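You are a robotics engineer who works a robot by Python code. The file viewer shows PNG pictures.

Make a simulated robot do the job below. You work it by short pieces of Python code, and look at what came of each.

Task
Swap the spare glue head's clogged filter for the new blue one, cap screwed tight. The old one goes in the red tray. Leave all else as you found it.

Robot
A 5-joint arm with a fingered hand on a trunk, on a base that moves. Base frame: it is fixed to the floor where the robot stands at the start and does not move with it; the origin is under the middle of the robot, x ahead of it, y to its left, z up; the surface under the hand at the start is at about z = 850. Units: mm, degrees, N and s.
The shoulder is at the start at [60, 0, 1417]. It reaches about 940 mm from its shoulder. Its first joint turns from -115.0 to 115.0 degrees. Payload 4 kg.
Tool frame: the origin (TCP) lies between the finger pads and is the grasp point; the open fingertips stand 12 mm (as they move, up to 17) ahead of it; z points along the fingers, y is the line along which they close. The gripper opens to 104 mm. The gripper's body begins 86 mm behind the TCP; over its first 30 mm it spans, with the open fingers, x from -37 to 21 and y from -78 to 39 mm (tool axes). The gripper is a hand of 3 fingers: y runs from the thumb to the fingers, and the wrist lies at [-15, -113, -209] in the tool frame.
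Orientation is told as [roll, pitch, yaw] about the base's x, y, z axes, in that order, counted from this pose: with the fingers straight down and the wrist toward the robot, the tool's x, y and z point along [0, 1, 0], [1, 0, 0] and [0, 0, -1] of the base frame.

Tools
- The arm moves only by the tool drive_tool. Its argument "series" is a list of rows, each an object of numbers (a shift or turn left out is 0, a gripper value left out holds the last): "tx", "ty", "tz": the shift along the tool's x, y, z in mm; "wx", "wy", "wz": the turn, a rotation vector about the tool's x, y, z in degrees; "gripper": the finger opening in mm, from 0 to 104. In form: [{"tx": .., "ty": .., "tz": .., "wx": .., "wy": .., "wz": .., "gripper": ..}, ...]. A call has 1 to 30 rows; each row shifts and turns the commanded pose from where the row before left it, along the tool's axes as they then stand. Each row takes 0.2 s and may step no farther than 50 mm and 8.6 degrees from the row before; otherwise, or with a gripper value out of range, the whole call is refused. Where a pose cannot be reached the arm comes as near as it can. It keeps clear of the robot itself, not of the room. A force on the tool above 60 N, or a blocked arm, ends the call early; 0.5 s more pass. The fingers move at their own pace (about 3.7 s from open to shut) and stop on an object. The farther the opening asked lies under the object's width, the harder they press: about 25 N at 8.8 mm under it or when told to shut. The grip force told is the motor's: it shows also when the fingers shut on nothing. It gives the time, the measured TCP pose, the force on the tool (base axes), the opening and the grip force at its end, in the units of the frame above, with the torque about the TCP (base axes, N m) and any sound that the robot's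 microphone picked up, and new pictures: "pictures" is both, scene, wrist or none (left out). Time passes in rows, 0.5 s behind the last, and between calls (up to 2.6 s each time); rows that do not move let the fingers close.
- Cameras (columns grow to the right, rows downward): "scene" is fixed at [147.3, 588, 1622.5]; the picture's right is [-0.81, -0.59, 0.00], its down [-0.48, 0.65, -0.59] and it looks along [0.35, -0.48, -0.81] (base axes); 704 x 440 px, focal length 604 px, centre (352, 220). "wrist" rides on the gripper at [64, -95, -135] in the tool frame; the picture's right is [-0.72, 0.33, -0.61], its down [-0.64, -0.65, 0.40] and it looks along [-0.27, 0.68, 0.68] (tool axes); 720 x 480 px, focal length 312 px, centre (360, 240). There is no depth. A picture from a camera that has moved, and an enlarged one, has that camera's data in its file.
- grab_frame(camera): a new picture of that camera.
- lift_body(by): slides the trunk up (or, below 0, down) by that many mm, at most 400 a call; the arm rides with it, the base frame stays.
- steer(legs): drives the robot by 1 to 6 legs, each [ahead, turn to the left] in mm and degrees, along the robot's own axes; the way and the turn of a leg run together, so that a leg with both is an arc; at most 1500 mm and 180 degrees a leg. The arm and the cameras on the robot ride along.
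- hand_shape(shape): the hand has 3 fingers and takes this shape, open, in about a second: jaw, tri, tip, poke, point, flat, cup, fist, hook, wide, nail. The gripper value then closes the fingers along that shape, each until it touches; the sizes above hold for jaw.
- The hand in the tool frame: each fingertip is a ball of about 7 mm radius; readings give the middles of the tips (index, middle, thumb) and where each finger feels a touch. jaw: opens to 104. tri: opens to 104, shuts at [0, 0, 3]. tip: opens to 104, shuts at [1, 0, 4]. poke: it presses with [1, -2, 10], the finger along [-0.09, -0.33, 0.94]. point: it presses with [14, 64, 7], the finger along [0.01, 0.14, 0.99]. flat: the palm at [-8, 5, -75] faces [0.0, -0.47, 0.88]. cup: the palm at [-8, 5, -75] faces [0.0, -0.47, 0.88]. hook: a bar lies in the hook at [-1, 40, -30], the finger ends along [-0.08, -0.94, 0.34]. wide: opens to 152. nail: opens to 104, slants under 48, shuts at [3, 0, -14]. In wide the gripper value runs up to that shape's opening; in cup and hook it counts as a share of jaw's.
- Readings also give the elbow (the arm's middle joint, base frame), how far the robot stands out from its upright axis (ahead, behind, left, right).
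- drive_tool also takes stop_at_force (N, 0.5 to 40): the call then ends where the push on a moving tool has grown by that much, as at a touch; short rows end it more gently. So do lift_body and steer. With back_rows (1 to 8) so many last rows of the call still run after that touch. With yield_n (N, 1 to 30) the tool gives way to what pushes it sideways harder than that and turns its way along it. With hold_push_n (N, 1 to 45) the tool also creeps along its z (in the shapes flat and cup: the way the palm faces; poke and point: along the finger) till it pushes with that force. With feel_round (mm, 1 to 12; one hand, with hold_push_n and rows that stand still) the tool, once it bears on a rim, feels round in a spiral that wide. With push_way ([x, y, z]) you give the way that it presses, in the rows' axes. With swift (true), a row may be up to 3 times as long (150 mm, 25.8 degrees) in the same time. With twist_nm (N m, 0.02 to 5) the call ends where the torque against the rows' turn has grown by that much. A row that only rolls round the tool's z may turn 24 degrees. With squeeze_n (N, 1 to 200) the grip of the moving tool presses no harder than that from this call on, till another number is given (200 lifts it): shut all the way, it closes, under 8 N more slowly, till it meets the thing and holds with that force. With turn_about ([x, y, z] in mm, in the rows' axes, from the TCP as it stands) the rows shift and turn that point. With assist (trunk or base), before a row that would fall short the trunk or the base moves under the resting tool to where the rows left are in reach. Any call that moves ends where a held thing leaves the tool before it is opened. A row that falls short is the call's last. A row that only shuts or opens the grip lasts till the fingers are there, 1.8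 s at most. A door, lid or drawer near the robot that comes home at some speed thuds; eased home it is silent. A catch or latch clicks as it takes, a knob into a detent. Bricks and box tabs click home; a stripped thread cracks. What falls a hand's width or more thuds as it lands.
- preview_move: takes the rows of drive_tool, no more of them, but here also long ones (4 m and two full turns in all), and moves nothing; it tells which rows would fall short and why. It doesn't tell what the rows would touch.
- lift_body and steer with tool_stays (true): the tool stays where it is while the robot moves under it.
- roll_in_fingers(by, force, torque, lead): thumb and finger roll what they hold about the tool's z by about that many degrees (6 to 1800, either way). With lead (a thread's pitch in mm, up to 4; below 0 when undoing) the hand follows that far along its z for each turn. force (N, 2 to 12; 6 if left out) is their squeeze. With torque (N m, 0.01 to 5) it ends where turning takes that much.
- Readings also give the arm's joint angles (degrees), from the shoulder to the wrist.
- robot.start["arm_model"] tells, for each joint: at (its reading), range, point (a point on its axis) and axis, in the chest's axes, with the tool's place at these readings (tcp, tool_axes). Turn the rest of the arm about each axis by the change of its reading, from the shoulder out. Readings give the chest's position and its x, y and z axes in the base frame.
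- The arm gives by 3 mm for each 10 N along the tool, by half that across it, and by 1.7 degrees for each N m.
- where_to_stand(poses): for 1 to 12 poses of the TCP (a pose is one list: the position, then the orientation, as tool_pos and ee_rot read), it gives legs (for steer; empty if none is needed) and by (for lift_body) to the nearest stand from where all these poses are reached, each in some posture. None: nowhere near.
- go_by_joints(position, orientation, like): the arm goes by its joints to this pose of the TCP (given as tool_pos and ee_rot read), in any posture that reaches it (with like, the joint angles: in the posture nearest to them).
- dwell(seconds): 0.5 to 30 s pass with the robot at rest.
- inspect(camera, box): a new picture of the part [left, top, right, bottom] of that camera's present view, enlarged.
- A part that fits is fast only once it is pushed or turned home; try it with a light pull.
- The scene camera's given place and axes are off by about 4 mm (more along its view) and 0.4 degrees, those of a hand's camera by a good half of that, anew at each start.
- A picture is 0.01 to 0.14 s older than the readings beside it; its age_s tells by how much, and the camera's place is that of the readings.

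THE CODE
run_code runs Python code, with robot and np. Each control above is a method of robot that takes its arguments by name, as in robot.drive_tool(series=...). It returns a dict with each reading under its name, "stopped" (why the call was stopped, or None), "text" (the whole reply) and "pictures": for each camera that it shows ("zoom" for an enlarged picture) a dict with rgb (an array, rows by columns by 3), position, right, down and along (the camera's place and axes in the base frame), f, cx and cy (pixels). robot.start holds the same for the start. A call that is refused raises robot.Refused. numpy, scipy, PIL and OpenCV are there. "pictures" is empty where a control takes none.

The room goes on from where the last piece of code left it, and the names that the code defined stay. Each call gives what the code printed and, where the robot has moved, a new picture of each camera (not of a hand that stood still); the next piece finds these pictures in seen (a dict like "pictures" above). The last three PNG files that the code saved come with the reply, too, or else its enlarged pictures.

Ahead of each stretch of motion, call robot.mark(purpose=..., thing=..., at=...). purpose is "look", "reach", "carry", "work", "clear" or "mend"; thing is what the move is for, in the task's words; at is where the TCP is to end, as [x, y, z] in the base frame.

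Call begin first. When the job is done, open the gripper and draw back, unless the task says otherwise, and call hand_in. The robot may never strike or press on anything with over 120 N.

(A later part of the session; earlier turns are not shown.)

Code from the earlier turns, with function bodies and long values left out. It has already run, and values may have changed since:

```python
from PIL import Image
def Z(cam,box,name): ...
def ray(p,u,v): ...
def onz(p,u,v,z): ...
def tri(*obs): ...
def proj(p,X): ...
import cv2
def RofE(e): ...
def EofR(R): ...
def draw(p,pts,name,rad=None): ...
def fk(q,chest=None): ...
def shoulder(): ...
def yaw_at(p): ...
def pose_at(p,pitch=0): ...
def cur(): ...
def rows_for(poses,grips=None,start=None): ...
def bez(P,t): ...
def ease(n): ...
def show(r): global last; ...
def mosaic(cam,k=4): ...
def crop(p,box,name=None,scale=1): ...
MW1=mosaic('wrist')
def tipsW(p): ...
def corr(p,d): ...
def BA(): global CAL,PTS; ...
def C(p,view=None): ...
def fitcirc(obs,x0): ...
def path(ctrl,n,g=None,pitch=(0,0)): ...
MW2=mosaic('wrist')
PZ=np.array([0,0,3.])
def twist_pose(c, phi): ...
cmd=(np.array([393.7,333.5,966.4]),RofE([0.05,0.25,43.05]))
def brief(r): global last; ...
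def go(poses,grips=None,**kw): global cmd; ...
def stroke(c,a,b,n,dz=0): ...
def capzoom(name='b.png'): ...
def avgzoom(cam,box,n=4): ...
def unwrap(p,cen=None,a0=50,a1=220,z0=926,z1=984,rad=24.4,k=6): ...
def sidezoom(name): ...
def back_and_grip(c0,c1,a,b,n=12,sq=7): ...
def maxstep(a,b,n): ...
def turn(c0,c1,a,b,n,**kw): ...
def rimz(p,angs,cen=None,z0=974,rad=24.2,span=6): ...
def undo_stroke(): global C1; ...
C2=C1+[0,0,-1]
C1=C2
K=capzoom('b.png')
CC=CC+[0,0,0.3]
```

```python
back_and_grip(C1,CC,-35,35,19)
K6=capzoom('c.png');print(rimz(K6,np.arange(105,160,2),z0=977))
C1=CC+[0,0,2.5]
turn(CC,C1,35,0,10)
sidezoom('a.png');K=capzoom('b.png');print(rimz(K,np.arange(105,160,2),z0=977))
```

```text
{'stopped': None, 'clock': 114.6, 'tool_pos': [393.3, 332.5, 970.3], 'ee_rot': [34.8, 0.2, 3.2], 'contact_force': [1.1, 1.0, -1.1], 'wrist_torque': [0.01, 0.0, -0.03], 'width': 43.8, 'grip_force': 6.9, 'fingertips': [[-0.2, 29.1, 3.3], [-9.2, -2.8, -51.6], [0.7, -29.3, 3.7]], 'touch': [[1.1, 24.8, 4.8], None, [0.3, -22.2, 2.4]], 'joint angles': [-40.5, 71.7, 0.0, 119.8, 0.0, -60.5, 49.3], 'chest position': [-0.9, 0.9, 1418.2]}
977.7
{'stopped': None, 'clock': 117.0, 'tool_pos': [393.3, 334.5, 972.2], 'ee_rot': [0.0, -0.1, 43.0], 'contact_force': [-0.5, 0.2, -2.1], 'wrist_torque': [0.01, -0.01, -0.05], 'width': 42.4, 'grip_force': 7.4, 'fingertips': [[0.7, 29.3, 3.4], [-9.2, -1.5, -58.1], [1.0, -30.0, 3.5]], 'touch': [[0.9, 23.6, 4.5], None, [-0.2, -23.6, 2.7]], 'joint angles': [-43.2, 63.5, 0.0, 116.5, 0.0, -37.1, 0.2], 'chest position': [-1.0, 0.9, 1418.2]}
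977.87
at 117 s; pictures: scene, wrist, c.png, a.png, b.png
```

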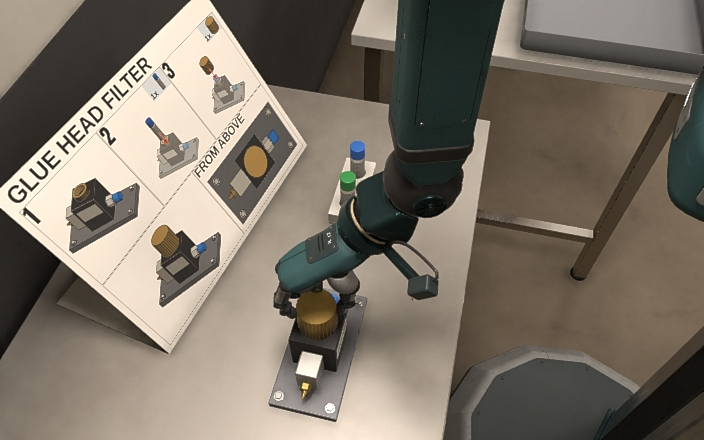

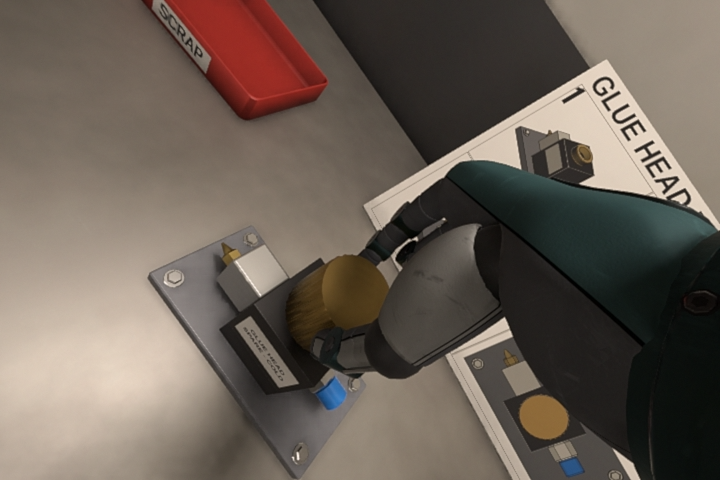

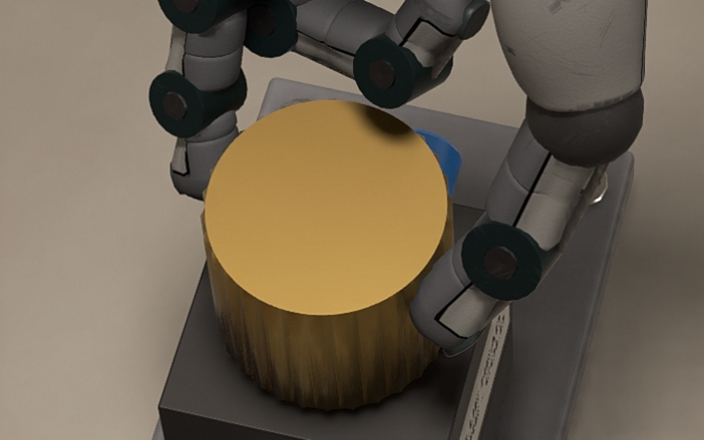

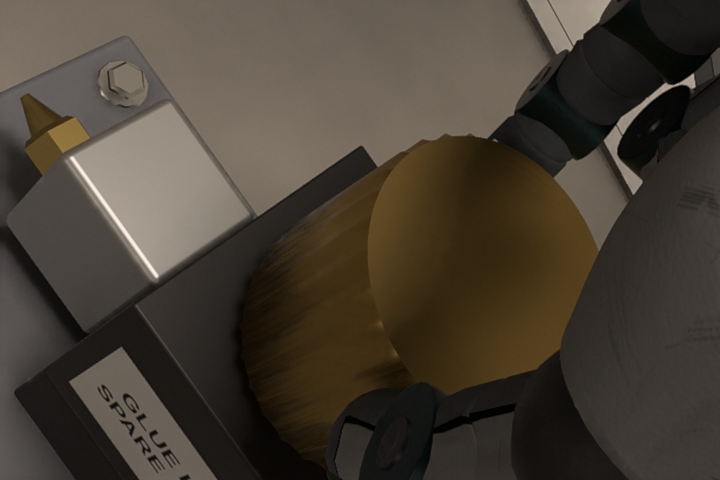

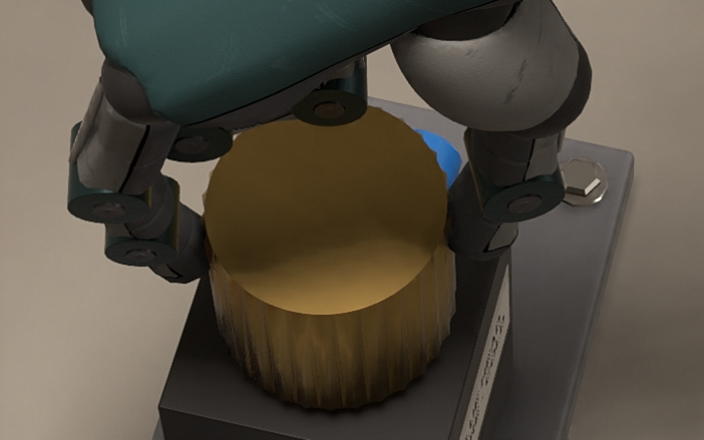

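```python
turn(C1,C1+[0,0,1],0,-35,10);C1=C1+[0,0,1]
def farz():
    K=capzoom('b.png');return rimz(K,np.arange(-60,-20,2),z0=978),rimz(K,np.arange(-10,20,2),z0=978)
h=farz();print(h);sidezoom('a.png')
if 977.95<h[0]<978.12:
    CC=CC+[0,0,0.5]
    back_and_grip(C1,CC,-35,35,19);C1=CC+[0,0,2.0];turn(CC,C1,35,-35,19)
    h=farz();print(h);sidezoom('a.png')
```

```text
{'stopped': None, 'clock': 119.5, 'tool_pos': [390.6, 335.0, 971.8], 'ee_rot': [-34.8, 0.2, 84.5], 'contact_force': [0.6, 0.1, -2.5], 'wrist_torque': [0.02, 0.0, -0.02], 'width': 42.5, 'grip_force': 7.1, 'fingertips': [[0.7, 29.3, 3.4], [-9.2, -1.5, -58.1], [1.0, -30.0, 3.5]], 'touch': [[0.7, 24.1, 4.2], None, [-0.3, -23.7, 3.0]], 'joint angles': [-47.3, 68.1, 0.0, 120.1, 0.0, -57.2, -49.1], 'chest position': [-1.0, 1.0, 1418.2]}
(np.float64(978.02), np.float64(978.65))
{'stopped': None, 'clock': 125.6, 'tool_pos': [393.4, 334.2, 970.0], 'ee_rot': [34.9, 0.0, 3.3], 'contact_force': [1.9, 0.3, -0.7], 'wrist_torque': [0.05, 0.02, 0.0], 'width': 44.4, 'grip_force': 6.8, 'fingertips': [[0.7, 29.3, 3.4], [-9.8, -3.2, -52.2], [-0.5, -30.1, 3.2]], 'touch': [[-1.4, 24.8, 3.0], None, [-0.1, -24.2, 3.3]], 'joint angles': [-40.6, 71.7, 0.0, 119.8, 0.0, -60.5, 49.3], 'chest position': [-0.8, 0.9, 1418.2]}
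{'stopped': None, 'clock': 129.8, 'tool_pos': [390.8, 334.5, 971.4], 'ee_rot': [-34.9, 0.1, 84.6], 'contact_force': [-0.7, 0.0, -1.5], 'wrist_torque': [0.01, 0.06, -0.06], 'width': 41.4, 'grip_force': 7.4, 'fingertips': [[0.2, 28.5, 4.3], [-9.0, -3.6, -58.6], [-0.5, -30.1, 3.2]], 'touch': [[0.4, 24.4, 4.1], None, [0.1, -23.7, 3.2]], 'joint angles': [-47.3, 68.2, 0.0, 120.0, 0.0, -57.2, -49.2], 'chest position': [-1.4, 0.8, 1418.2]}
(np.float64(978.35), np.float64(978.9))
at 130 s; pictures: scene, wrist, b.png, a.png
```

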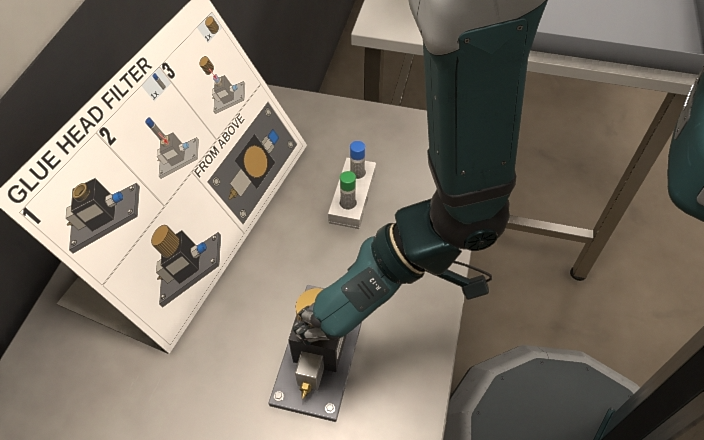

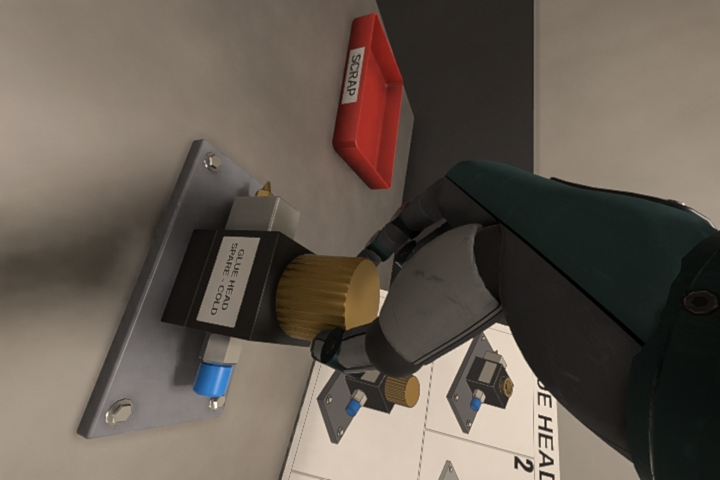

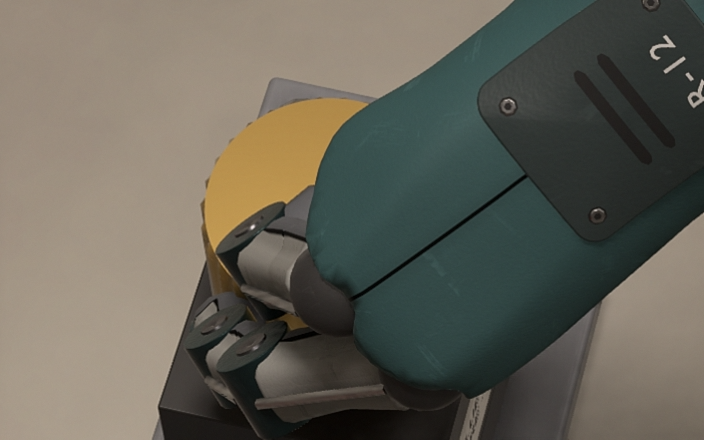

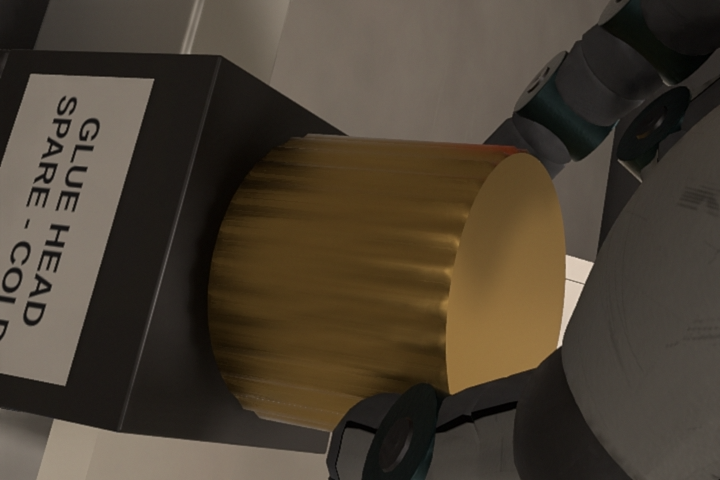

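```python
for i in range(3):
    CC=CC+[0,0,0.3]
    r=back_and_grip(C1,CC,-35,35,19)
    if r['stopped']: break
    C1=CC+[0,0,2.0];r=turn(CC,C1,35,-35,19)
    h2=farz();print(h2);d=h2[0]-h[0];d2=h2[1]-h[1];h=h2
    if r['stopped'] or not(0.22<d<0.42) or not(0.1<d2<0.55): break
sidezoom('a.png')
```

```text
{'stopped': None, 'clock': 136.1, 'tool_pos': [392.8, 332.4, 969.3], 'ee_rot': [34.8, 0.2, 3.2], 'contact_force': [0.9, -0.4, 0.1], 'wrist_torque': [0.0, -0.03, -0.05], 'width': 42.7, 'grip_force': 7.0, 'fingertips': [[0.2, 29.7, 3.8], [-9.2, -4.2, -52.6], [0.6, -28.9, 2.4]], 'touch': [[1.8, 24.7, 5.5], None, [-0.3, -23.1, 2.1]], 'joint angles': [-40.5, 71.7, 0.0, 119.8, 0.0, -60.5, 49.4], 'chest position': [-1.1, 0.8, 1418.2]}
{'stopped': None, 'clock': 140.3, 'tool_pos': [390.7, 333.1, 971.2], 'ee_rot': [-34.8, 0.0, 84.5], 'contact_force': [0.0, -0.2, -2.1], 'wrist_torque': [0.0, 0.03, -0.04], 'width': 43.9, 'grip_force': 6.7, 'fingertips': [[-0.1, 28.4, 3.3], [-9.2, -3.1, -57.9], [0.6, -28.9, 2.4]], 'touch': [[1.1, 23.2, 2.2], None, [-1.1, -24.1, 3.2]], 'joint angles': [-47.3, 68.3, 0.0, 120.0, 0.0, -57.3, -49.1], 'chest position': [-0.9, 0.8, 1418.2]}
(np.float64(978.67), np.float64(979.2))
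{'stopped': None, 'clock': 146.4, 'tool_pos': [391.4, 332.1, 968.1], 'ee_rot': [34.8, 0.1, 3.3], 'contact_force': [0.2, 0.2, 0.1], 'wrist_torque': [-0.03, 0.02, -0.03], 'width': 43.5, 'grip_force': 6.9, 'fingertips': [[0.2, 30.5, 3.5], [-8.9, -3.8, -51.6], [0.6, -28.9, 2.4]], 'touch': [[-0.2, 26.4, 3.3], None, [-0.3, -23.5, 4.2]], 'joint angles': [-40.6, 71.7, 0.0, 119.9, 0.0, -60.5, 49.3], 'chest position': [-1.1, 0.8, 1418.2]}
{'stopped': None, 'clock': 150.6, 'tool_pos': [391.0, 334.4, 971.1], 'ee_rot': [-34.9, -0.1, 84.6], 'contact_force': [-0.2, -0.4, -1.8], 'wrist_torque': [0.0, -0.01, -0.04], 'width': 42.6, 'grip_force': 6.4, 'fingertips': [[-0.4, 28.1, 4.1], [-8.9, -3.2, -59.5], [0.0, -29.9, 2.6]], 'touch': [[0.0, 24.1, 4.1], None, [0.8, -23.7, 3.0]], 'joint angles': [-47.4, 68.2, 0.0, 120.1, 0.0, -57.4, -49.2], 'chest position': [-1.0, 0.7, 1418.2]}
(np.float64(979.0), np.float64(979.5))
{'stopped': None, 'clock': 156.9, 'tool_pos': [392.8, 332.0, 969.3], 'ee_rot': [35.0, -0.1, 3.3], 'contact_force': [1.0, -0.2, 0.9], 'wrist_torque': [0.01, -0.01, -0.03], 'width': 42.1, 'grip_force': 7.3, 'fingertips': [[-0.2, 30.3, 3.9], [-9.3, -3.8, -52.6], [0.8, -29.5, 2.3]], 'touch': [[0.3, 25.0, 5.1], None, [-0.2, -23.0, 2.5]], 'joint angles': [-40.5, 71.7, 0.0, 119.9, 0.0, -60.8, 49.2], 'chest position': [-1.0, 0.8, 1418.2]}
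{'stopped': None, 'clock': 161.0, 'tool_pos': [390.6, 336.5, 971.2], 'ee_rot': [-34.7, 0.0, 84.4], 'contact_force': [0.0, -1.2, -0.6], 'wrist_torque': [0.1, 0.02, -0.09], 'width': 43.2, 'grip_force': 7.1, 'fingertips': [[1.0, 28.3, 4.7], [-9.2, -2.6, -58.5], [0.3, -29.6, 2.4]], 'touch': [[1.6, 22.8, 3.9], None, [-1.1, -24.9, 2.9]], 'joint angles': [-47.4, 68.2, 0.0, 120.0, 0.0, -57.3, -48.9], 'chest position': [-1.1, 0.8, 1418.2]}
(np.float64(979.27), np.float64(979.9))
at 161 s; pictures: scene, wrist, b.png, a.png
```

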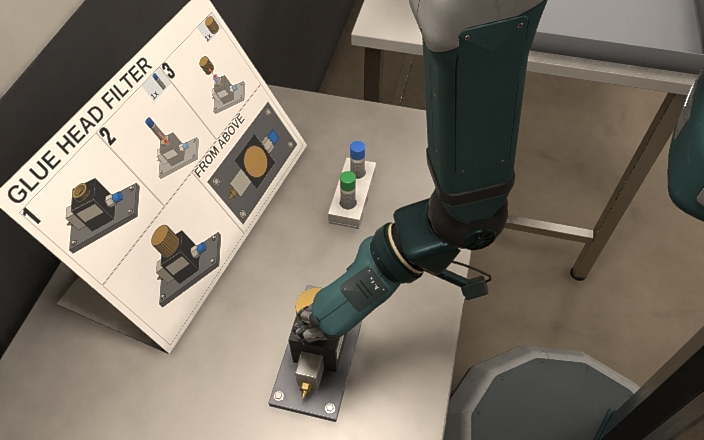

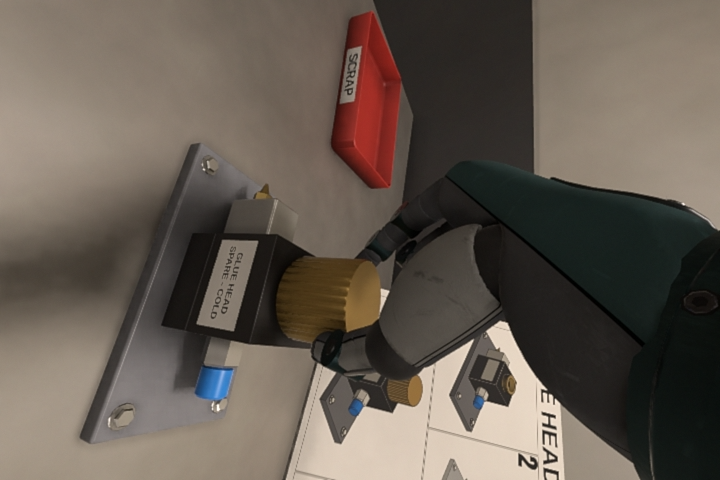

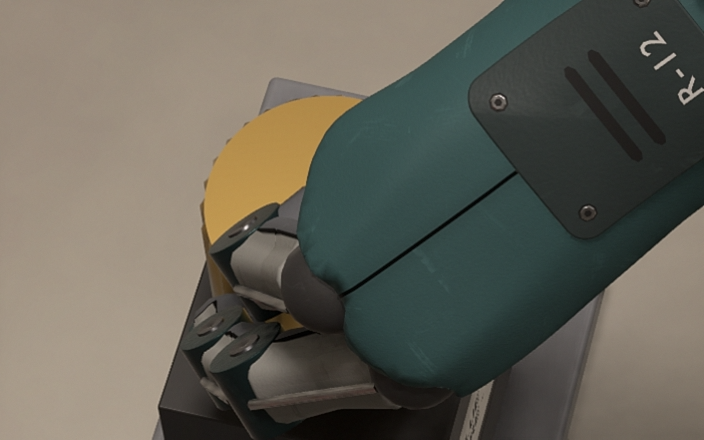

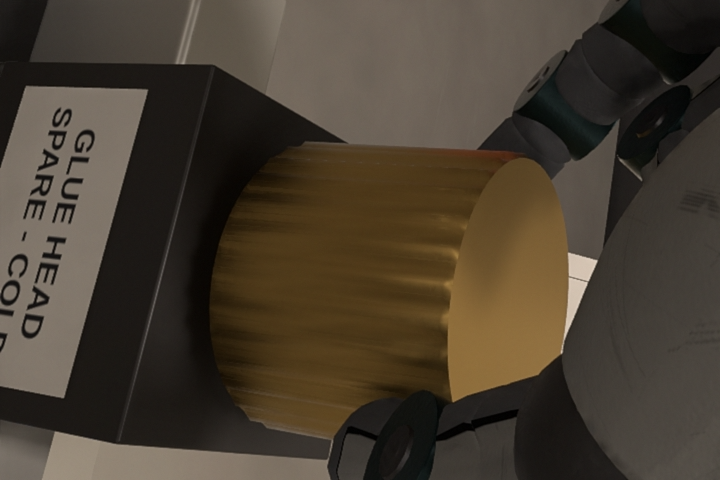

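```python
back_and_grip(C1,CC,-35,35,19)
K6=capzoom('c.png');print(rimz(K6,np.arange(105,160,2),z0=979))
C1=CC+[0,0,0.5]
ps=[twist_pose(CC+(C1-CC)*t,35-35*t)[0] for t in (0.5*ease(10)+0.5*np.arange(1,11)/10)]
ps+=[twist_pose(C1+[0,0,k],0)[0] for k in (1,2,3)];C1=C1+[0,0,3]
go(ps)
sidezoom('a.png');K=capzoom('b.png');print(rimz(K,np.arange(105,160,2),z0=980))
```

```text
{'stopped': None, 'clock': 167.2, 'tool_pos': [391.4, 334.4, 969.4], 'ee_rot': [35.1, -0.1, 3.4], 'contact_force': [0.1, 0.3, 0.3], 'wrist_torque': [-0.04, 0.02, 0.0], 'width': 44.3, 'grip_force': 7.4, 'fingertips': [[-0.5, 31.6, 4.0], [-9.0, -4.0, -51.7], [0.0, -28.2, 4.3]], 'touch': [[-2.2, 26.6, 2.9], None, [-0.8, -21.8, 2.1]], 'joint angles': [-40.7, 71.7, 0.0, 119.9, 0.0, -60.8, 49.3], 'chest position': [-1.1, 0.8, 1418.2]}
979.3
{'stopped': None, 'clock': 170.1, 'tool_pos': [392.1, 334.7, 972.1], 'ee_rot': [0.3, 0.1, 43.0], 'contact_force': [-1.9, 0.0, -5.1], 'wrist_torque': [0.02, -0.01, -0.03], 'width': 43.7, 'grip_force': 7.3, 'fingertips': [[-0.3, 29.9, 4.5], [-8.6, -2.3, -58.3], [0.3, -28.8, 2.9]], 'touch': [[-1.0, 24.3, 4.0], None, [0.0, -24.0, 3.4]], 'joint angles': [-43.4, 63.3, 0.0, 116.8, 0.0, -37.1, 0.6], 'chest position': [-1.0, 1.1, 1418.1]}
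979.47
at 170 s; pictures: scene, wrist, c.png, a.png, b.png
```

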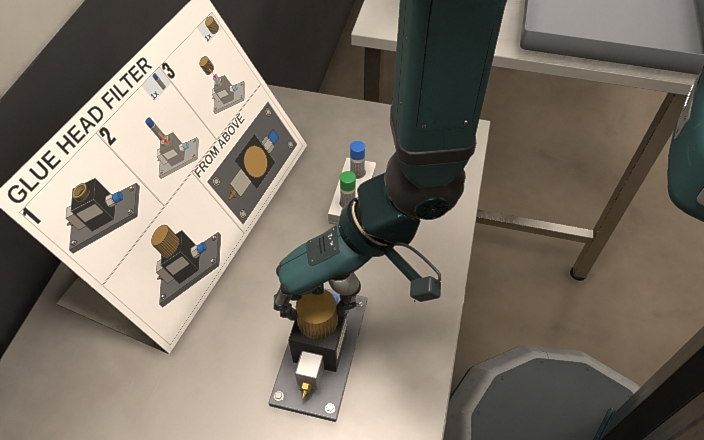

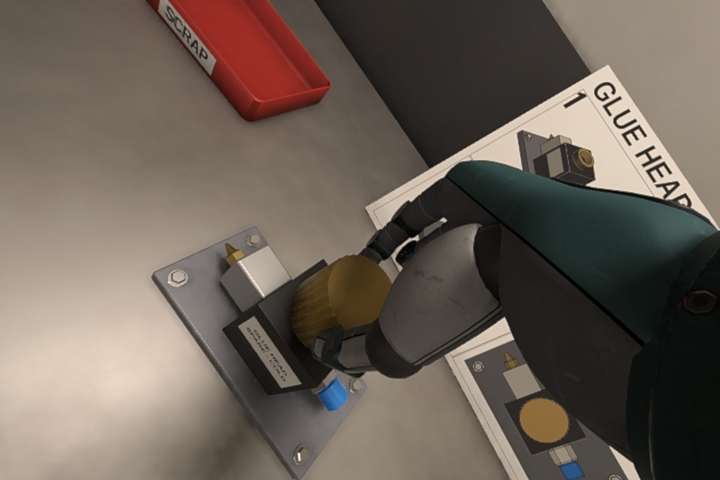

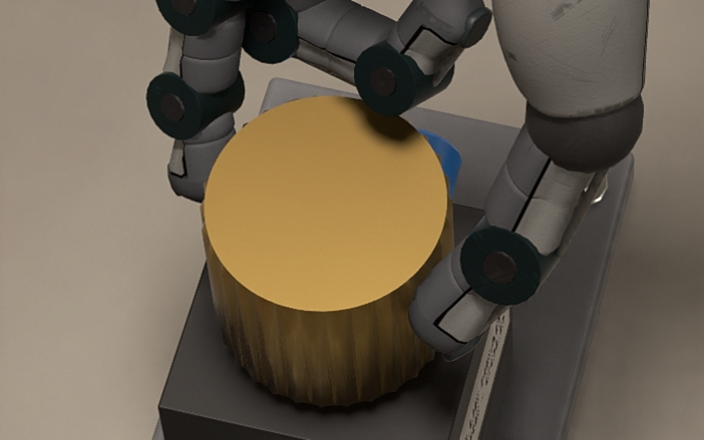

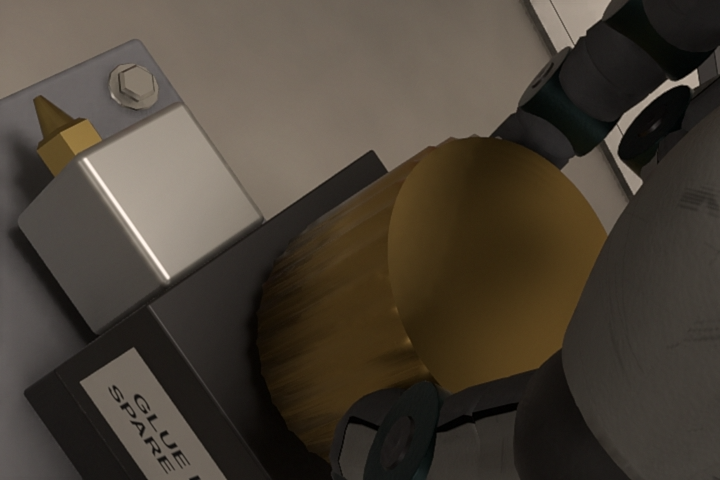

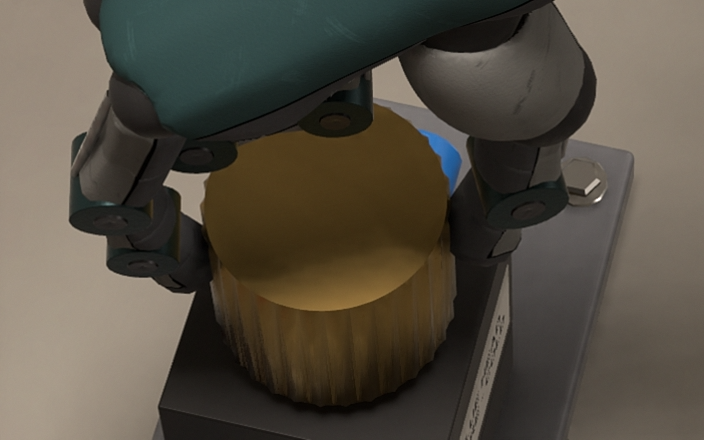

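```python
print(cmd[0],EofR(cmd[1]),cur()[0])
# rectify panel 1 of the card
p=Z('scene',[55,170,150,255],'a.png');p['view']='s'
o=PTS['c1'];ev=PTS['c2']-PTS['c1'];ev/=np.linalg.norm(ev);eu=PTS['c4']-PTS['c2'];eu-=ev*(eu@ev);eu/=np.linalg.norm(eu)
U,V=np.meshgrid(np.arange(0,140,1/6),np.arange(0,135,1/6))
uv=proj(C(p),o+U[...,None]*eu+V[...,None]*ev).astype(np.float32)
Image.fromarray(cv2.remap(p['rgb'],uv[...,0],uv[...,1],cv2.INTER_CUBIC)).save('a.png')
```

```text
[394.08864729 333.69297746 973.6000297 ] [ 0.          0.         42.98508272] [392.1 334.7 972.1]
at 170 s; pictures: a.png
```

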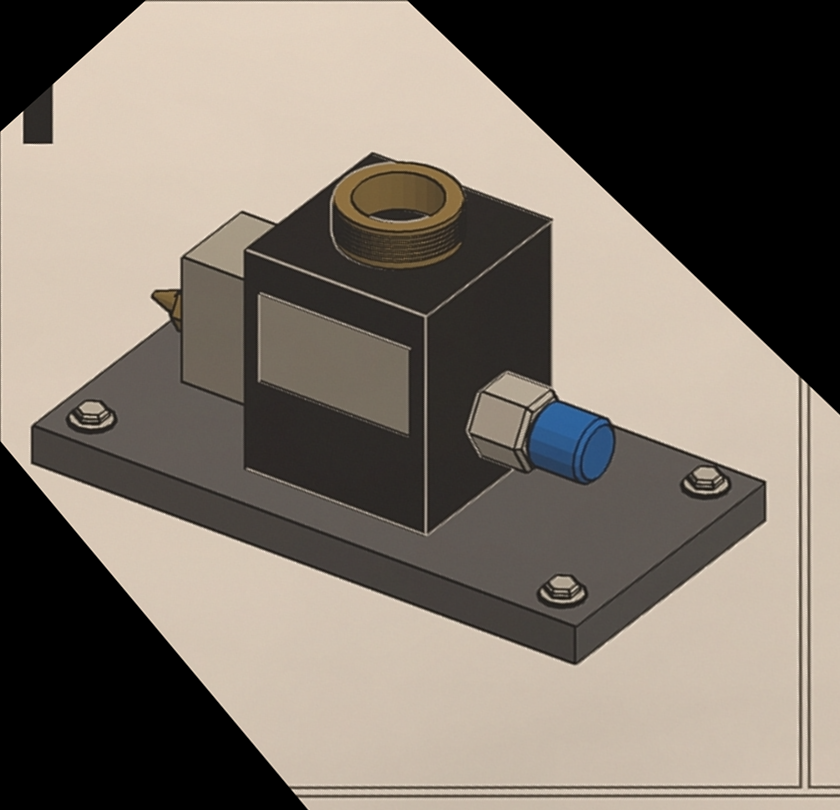

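```python
cmd=(cmd[0]+[-1.7,1.1,-0.7],cmd[1])
HC=np.array([394.3,333.5])
def line(ctrl,n,pitch=(0,0),soft=1.0):
    p0=cmd[0];ts=soft*ease(n)+(1-soft)*np.arange(1,n+1)/n
    return [pose_at(bez([p0]+list(ctrl),t),pitch[0]+(pitch[1]-pitch[0])*t) for t in ts]
TIP=np.array([0,37.,0])
def dial_pose(ang,z,r=16.5):
    c=np.array([*(HC+r*np.array([np.cos(np.radians(ang)),np.sin(np.radians(ang))])),z])
    p=c.copy()
    for i in range(4): p=c-pose_at(p)[1]@TIP
    return pose_at(p)
pe=dial_pose(43,993)[0]
robot.mark(purpose='work',thing='cap of the spare glue head',at=list(pe))
ps=[cmd]+line([[*cmd[0][:2],1000],[*cmd[0][:2],1000],[*pe[:2],1000],pe],8)
r=go(ps,[60]+[None]*8)
sidezoom('a.png');K=capzoom('b.png');print(rimz(K,np.arange(105,160,2),z0=980),cmd[0])
```

```text
{'stopped': None, 'clock': 173.6, 'tool_pos': [379.2, 319.8, 993.4], 'ee_rot': [0.2, 0.0, 43.0], 'contact_force': [0.0, -0.4, -0.2], 'wrist_torque': [-0.01, 0.02, 0.0], 'width': 60.9, 'grip_force': 0.1, 'fingertips': [[0.0, 36.7, 4.1], [-8.5, -3.0, -47.6], [-0.4, -37.8, 3.3]], 'joint angles': [-43.2, 59.2, 0.0, 122.5, 0.0, -38.7, 0.3], 'chest position': [-1.1, 0.9, 1418.2]}
979.6 [379.27730553 319.55118243 993.        ]
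at 174 s; pictures: scene, wrist, a.png, b.png
```

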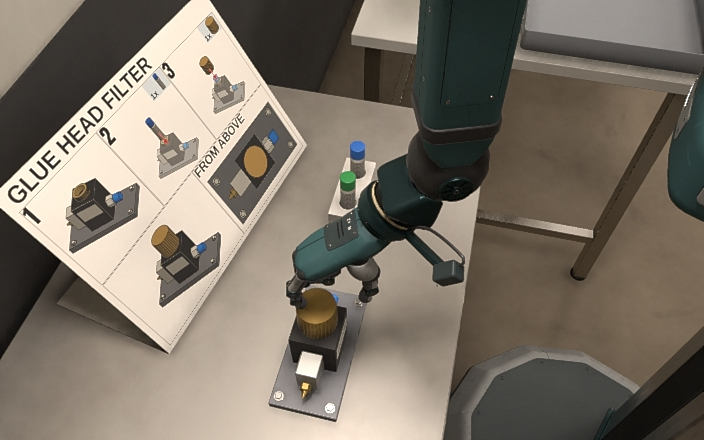

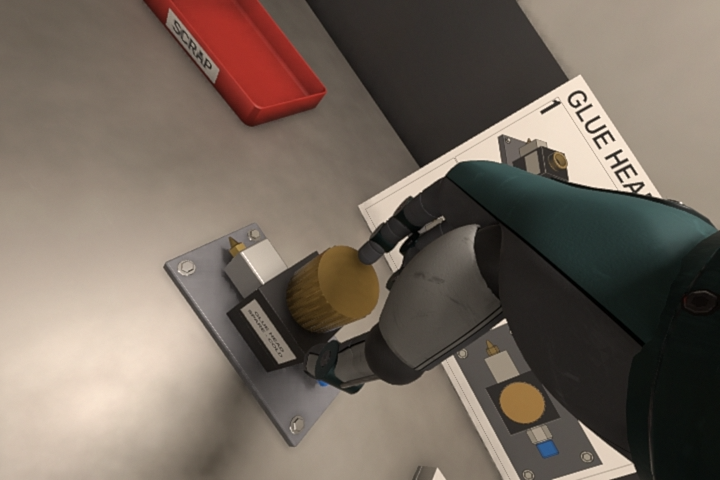

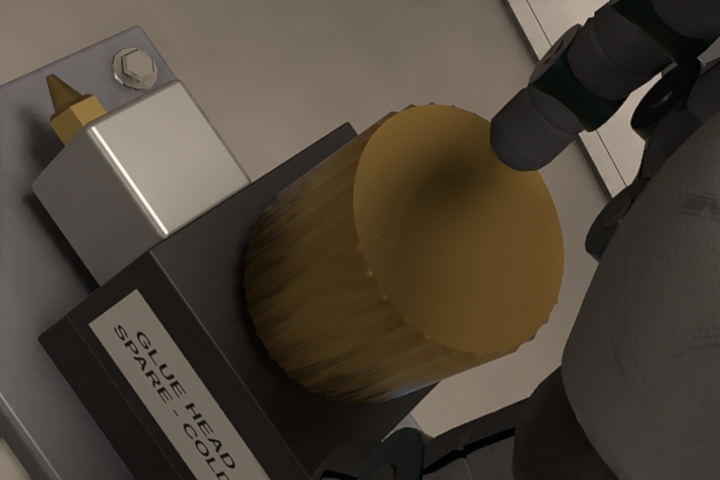

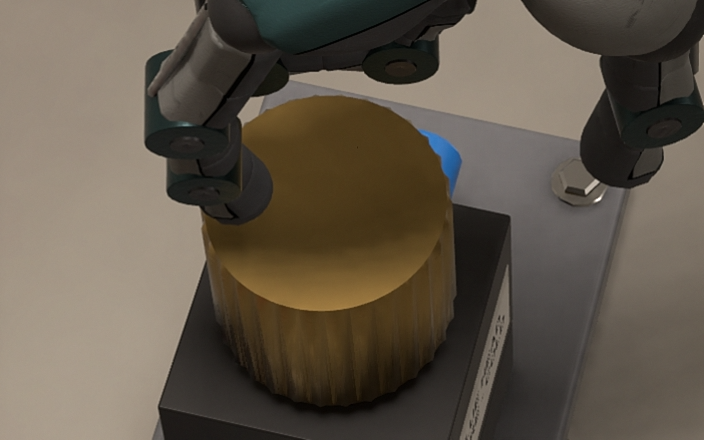

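```python
ang=43
def dial(by,push=7,lead_in=0,step=18):
    global ang,cmd
    n=int(round(abs(by)/step));z=cmd[0][2]
    ps=[cmd]*lead_in+[dial_pose(ang+by*(i+1)/n,z) for i in range(n)]
    r=go(ps,hold_push_n=push)
    ang+=by
    cmd=(np.array([*cmd[0][:2],r['tool_pos'][2]-r['contact_force'][2]*0.0]),cmd[1])
    return r
r=dial(180,lead_in=3)
print(r['text'])
sidezoom('a.png');K=capzoom('b.png');print(rimz(K,np.arange(105,160,2),z0=980),cmd[0])
```

```text
{'stopped': None, 'clock': 176.7, 'tool_pos': [353.7, 301.2, 991.0], 'ee_rot': [0.2, -0.8, 43.4], 'contact_force': [-1.6, 3.8, 8.2], 'wrist_torque': [0.25, -0.17, 0.09], 'width': 55.3, 'grip_force': 0.0, 'fingertips': [[0.5, 31.4, 4.0], [-8.5, -3.0, -47.6], [-0.4, -37.8, 3.3]], 'touch': [[3.3, 34.8, 12.5], None, None], 'joint angles': [-43.5, 59.9, 0.0, 127.5, 0.0, -45.0, 0.2], 'chest position': [-1.2, 1.3, 1418.4]}
clock: 176.7
tool_pos: [353.7, 301.2, 991.0]
ee_rot: [0.2, -0.8, 43.4]
contact_force: [-1.6, 3.8, 8.2]
wrist_torque: [0.25, -0.17, 0.09]
width: 55.3
grip_force: 0.0
shape: tip
fingertips: [[0.5, 31.4, 4.0], [-8.5, -3.0, -47.6], [-0.4, -37.8, 3.3]]
touch: [[3.3, 34.8, 12.5], -, -]
joint angles: [-43.5, 59.9, 0.0, 127.5, 0.0, -45.0, 0.2]
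elbow: [288.5, 217.4, 1556.8]
joints allow a turn about the tool's z of: [0.0, 0.0]
trunk travel left (down, up): [-930.0, 60.0]
robot x, y, heading: [-0.3, 0.5, 0.0]
stands out: [398.0, 286.0, 345.0, 326.0]
chest position: [-1.2, 1.3, 1418.4]
chest axes: [[1.0, 0.0001, 0.0005], [-0.0001, 1.0, -0.0001], [-0.0005, 0.0001, 1.0]]
980.07 [355.14503977 297.0426501  991.        ]
at 177 s; pictures: scene, wrist, a.png, b.png
```

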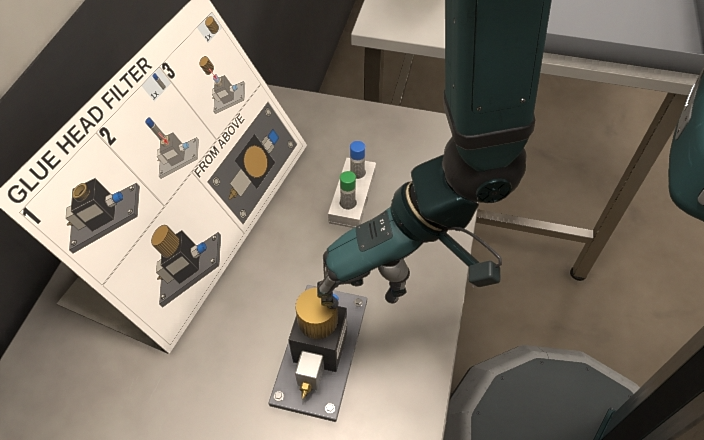

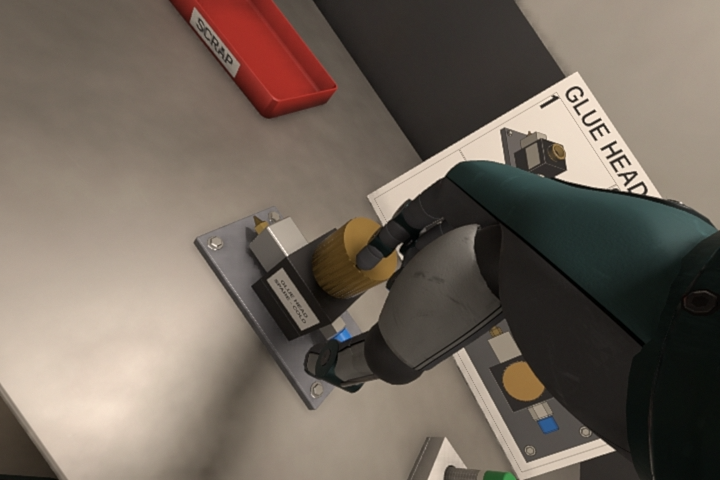

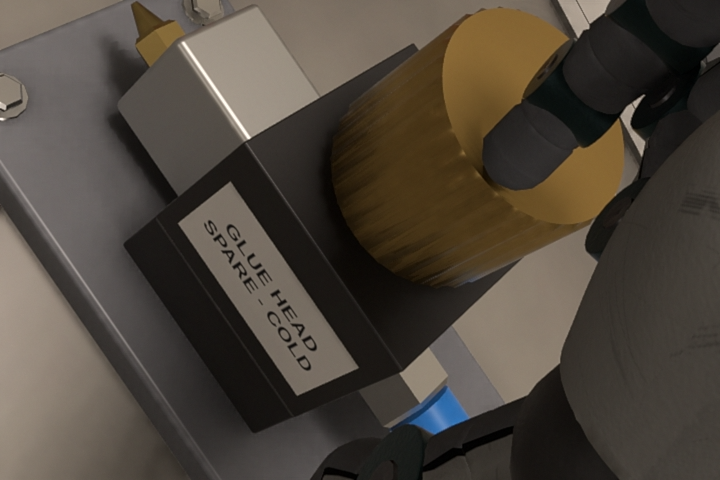

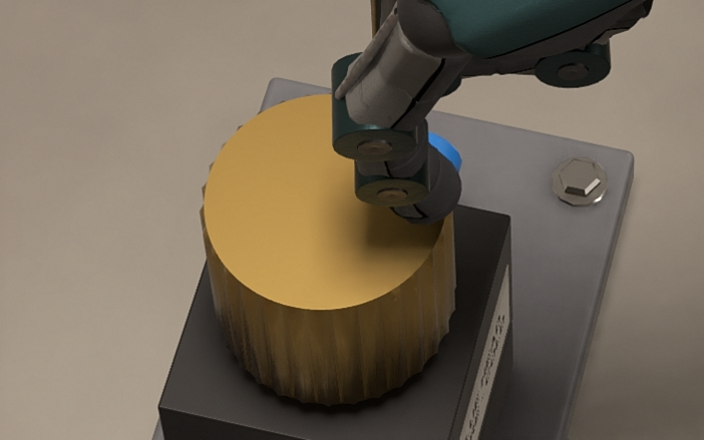

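```python
TIP=np.array([0,33.,0])
def heights():
    K=capzoom('b.png');return rimz(K,np.arange(105,160,2),z0=981),rimz(K,np.arange(-40,-10,2),z0=981),rimz(K,np.arange(70,95,2),z0=981)
print(heights())
r=dial(360)
sidezoom('a.png');print(heights(),cmd[0])
```

```text
(np.float64(980.1), np.float64(980.15), np.float64(979.35))
{'stopped': None, 'clock': 181.3, 'tool_pos': [358.1, 300.0, 983.7], 'ee_rot': [0.1, -0.2, 43.0], 'contact_force': [0.6, -1.9, 0.8], 'wrist_torque': [0.0, 0.03, -0.02], 'width': 47.2, 'grip_force': 0.1, 'fingertips': [[0.0, 18.2, 3.0], [-8.5, -3.0, -47.6], [-0.4, -37.8, 3.3]], 'touch': [[3.2, 26.1, 5.6], None, None], 'joint angles': [-43.3, 60.8, 0.0, 126.3, 0.0, -44.2, 0.2], 'chest position': [0.4, -1.0, 1415.2]}
(np.float64(980.65), np.float64(980.75), np.float64(979.7)) [358.05541095 299.7868303  983.7       ]
at 183 s; pictures: scene, wrist, a.png, b.png
```

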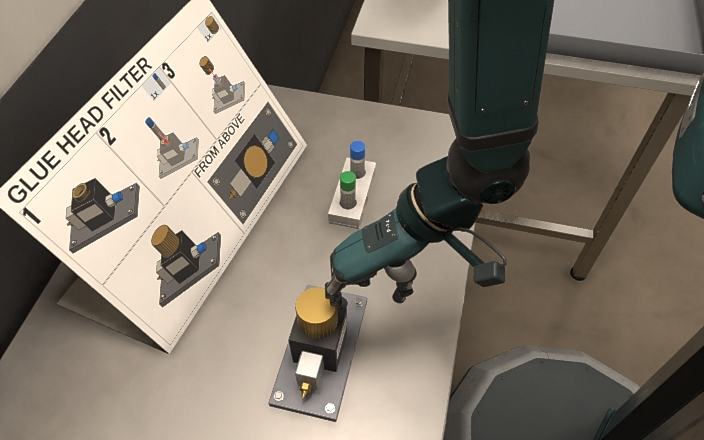

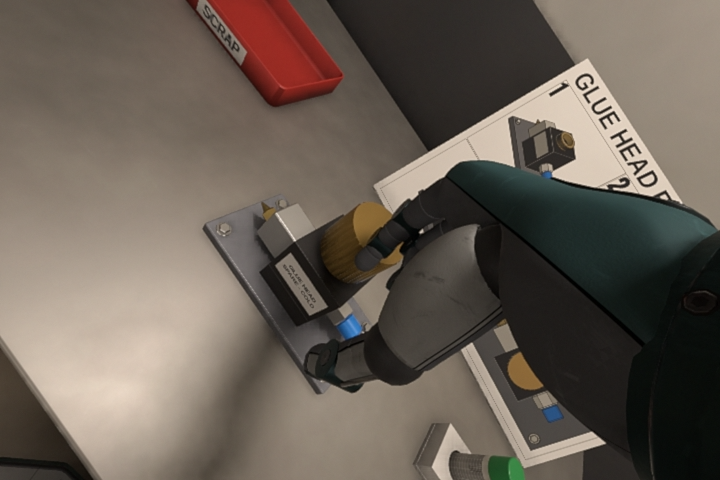

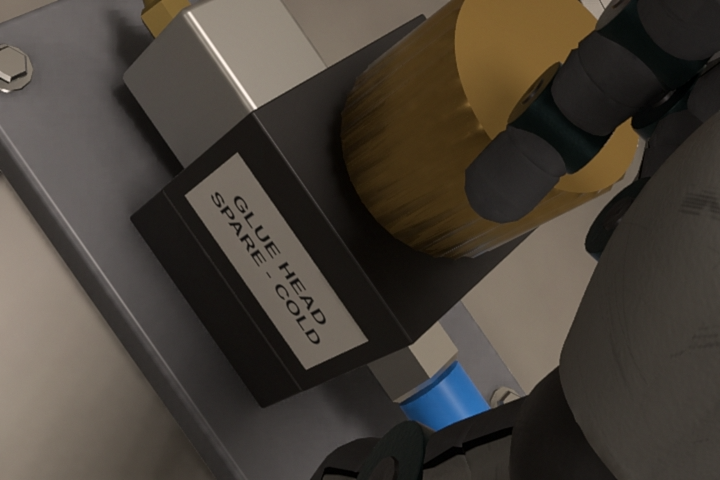

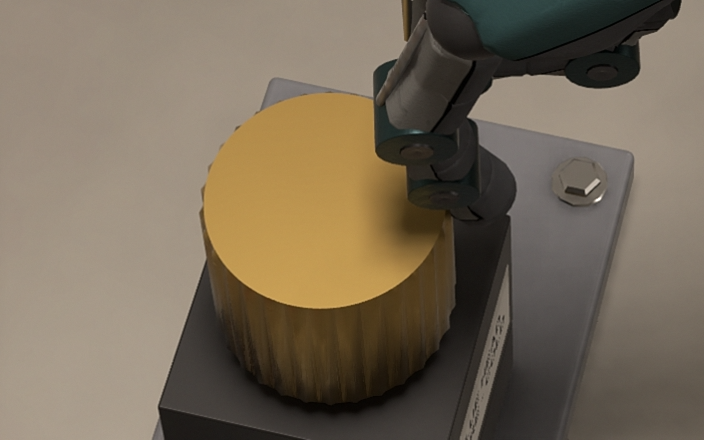

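```python
g=robot.grab_frame(camera='wrist');print({k:v for k,v in g.items() if k not in('pictures',)})
p=g['pictures']['wrist'];B=np.array([p['right'],p['down'],p['along']]).T
B1=np.array([MW1['right'],MW1['down'],MW1['along']]).T
Rm=MW1['tool'][1].T@B1;tm=MW1['tool'][1].T@(MW1['position']-MW1['tool'][0])
def toolof(p):
    B=np.array([p['right'],p['down'],p['along']]).T;R=B@Rm.T;return np.array(p['position'])-R@tm,R
print(toolof(p)[0],EofR(toolof(p)[1]))
cmd=(np.array([358.1,299.9,toolof(p)[0][2]]),cmd[1])
CC=np.array([394.1,333.6,968.0])
robot.mark(purpose='mend',thing='cap of the spare glue head',at=list(CC+[0,0,3]))
c0=cmd[0]+cmd[1]@PZ
n=14;ts=0.5*ease(n)+0.5*np.arange(1,n+1)/n
ctrl=[c0,[*c0[:2],1012],[*c0[:2],1005],[*CC[:2],1010],[*CC[:2],1005],[*CC[:2],995],CC]
ps=[twist_pose(bez(ctrl,t),35*t)[0] for t in ts]
for p_,R_ in ps:
    a=p_+R_@[0,37,4];b=p_+R_@[0,-38,3]
    print((np.linalg.norm(a[:2]-HC).round(),a[2].round(),np.linalg.norm(b[:2]-HC).round()),end=' ')
```

```text
{'stopped': None, 'text': 'taken', 'taken': ''}
[346.17767011 291.80610388 983.96509324] [ 0.05854066  0.55850436 43.40650457]
(np.float64(12.0), np.float64(987.0), np.float64(87.0)) (np.float64(12.0), np.float64(994.0), np.float64(87.0)) (np.float64(11.0), np.float64(999.0), np.float64(84.0)) (np.float64(9.0), np.float64(1003.0), np.float64(79.0)) (np.float64(10.0), np.float64(1005.0), np.float64(72.0)) (np.float64(15.0), np.float64(1005.0), np.float64(63.0)) (np.float64(22.0), np.float64(1004.0), np.float64(54.0)) (np.float64(29.0), np.float64(1002.0), np.float64(47.0)) (np.float64(33.0), np.float64(999.0), np.float64(42.0)) (np.float64(35.0), np.float64(994.0), np.float64(40.0)) (np.float64(36.0), np.float64(988.0), np.float64(39.0)) (np.float64(37.0), np.float64(981.0), np.float64(38.0)) (np.float64(37.0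), np.float64(974.0), np.float64(38.0)) (np.float64(37.0), np.float64(967.0), np.float64(38.0))
at 183 s; pictures: none, as the robot has not moved
```

```python
r=show(robot.dwell(seconds=0.5));print(r['chest axes'],r['trunk travel left (down, up)'])
p=robot.grab_frame(camera='wrist')['pictures']['wrist'];print(toolof(p)[0],toolof(MW2)[0],MW2['tool'][0],fk(r['joint angles'],r)[0])
sidezoom('a.png');print(heights())
```

```text
{'stopped': None, 'clock': 183.7, 'tool_pos': [346.6, 291.1, 985.7], 'ee_rot': [0.1, 0.5, 43.3], 'contact_force': [-21.0, -15.9, 5.5], 'mean force': [-21.23, -15.95, 4.64], 'wrist_torque': [0.08, -0.03, 0.16], 'width': 54.9, 'grip_force': 0.0, 'shape': 'tip', 'fingertips': [[-0.6, 31.8, 3.8], [-8.5, -3.0, -47.6], [-0.4, -37.8, 3.3]], 'touch': [[1.2, 39.0, 5.1], None, None], 'joint angles': [-43.3, 60.7, 0.0, 127.4, 0.0, -44.3, 0.1], 'robot x, y, heading': [-0.3, 0.5, 0.0], 'chest position': [-3.9, -2.6, 1418.3]}
[[1.0, 0.0, 0.0025], [0.0, 1.0, 0.0018], [-0.0025, -0.0018, 1.0]] [-930.0, 60.0]
[346.58119417 291.50486914 984.13506001] [392.72958055 333.29898649 964.5092352 ] [393.2 333.6 966.8] [346.41498144 291.43074222 986.19278676]
(np.float64(980.65), np.float64(980.75), np.float64(979.7))
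at 184 s; pictures: scene, wrist, a.png, b.png
```

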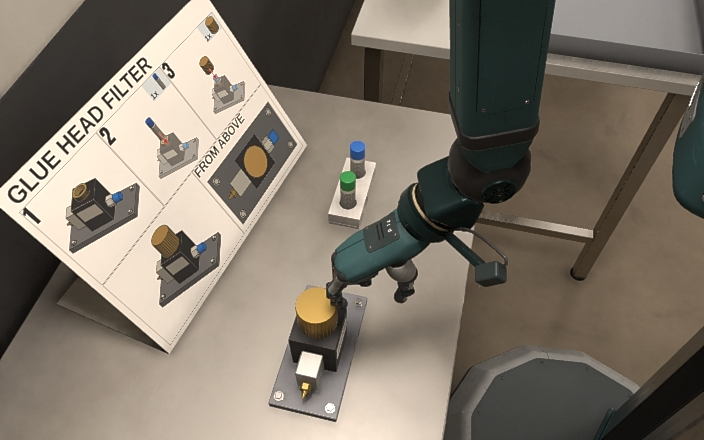

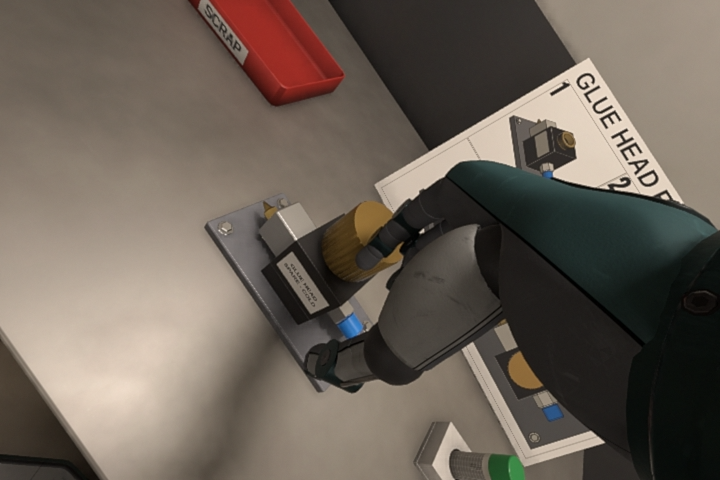

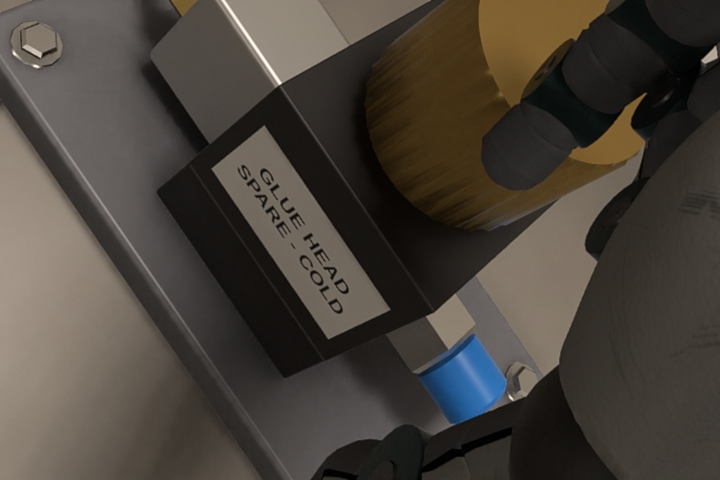

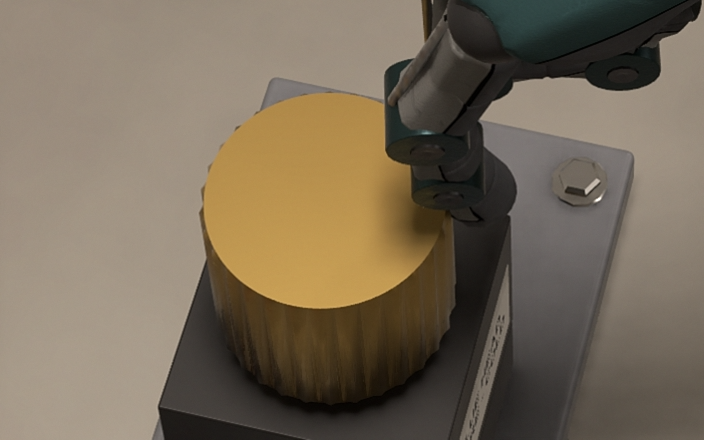

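```python
cmd=(np.array([358.1,299.9,985.0]),cmd[1])
robot.mark(purpose='mend',thing='cap of the spare glue head',at=[394,333.5,971])
pb=cmd[0]-cmd[1][:,1]*20
ps=line([pb,pb,pb+[0,0,2],pb+[0,0,22],pb+[0,0,24],[*HC,1012],[*HC,1000]],14,soft=0.3)
for p_,R_ in ps:
    a=p_+R_@[0,37,4];print((int(np.linalg.norm(a[:2]-HC)),int(a[2])),end=' ')
r=go(ps)
print(heights())
```

```text
(18, 981) (23, 981) (27, 981) (29, 983) (30, 985) (30, 989) (27, 993) (22, 997) (14, 1000) (3, 1002) (10, 1003) (23, 1002) (33, 999) (37, 996) {'stopped': None, 'clock': 186.9, 'tool_pos': [391.8, 335.4, 999.3], 'ee_rot': [0.2, -0.1, 43.1], 'contact_force': [-0.6, 0.0, 0.9], 'wrist_torque': [0.02, 0.02, 0.0], 'width': 61.3, 'grip_force': 0.0, 'fingertips': [[-0.2, 36.7, 3.6], [-8.5, -3.0, -47.6], [-0.4, -37.8, 3.3]], 'joint angles': [-43.3, 58.7, 0.0, 119.5, 0.0, -35.2, 0.3], 'chest position': [0.9, -0.9, 1417.6]}
(np.float64(980.7), np.float64(980.6), np.float64(979.75))
at 187 s; pictures: scene, wrist, b.png
```

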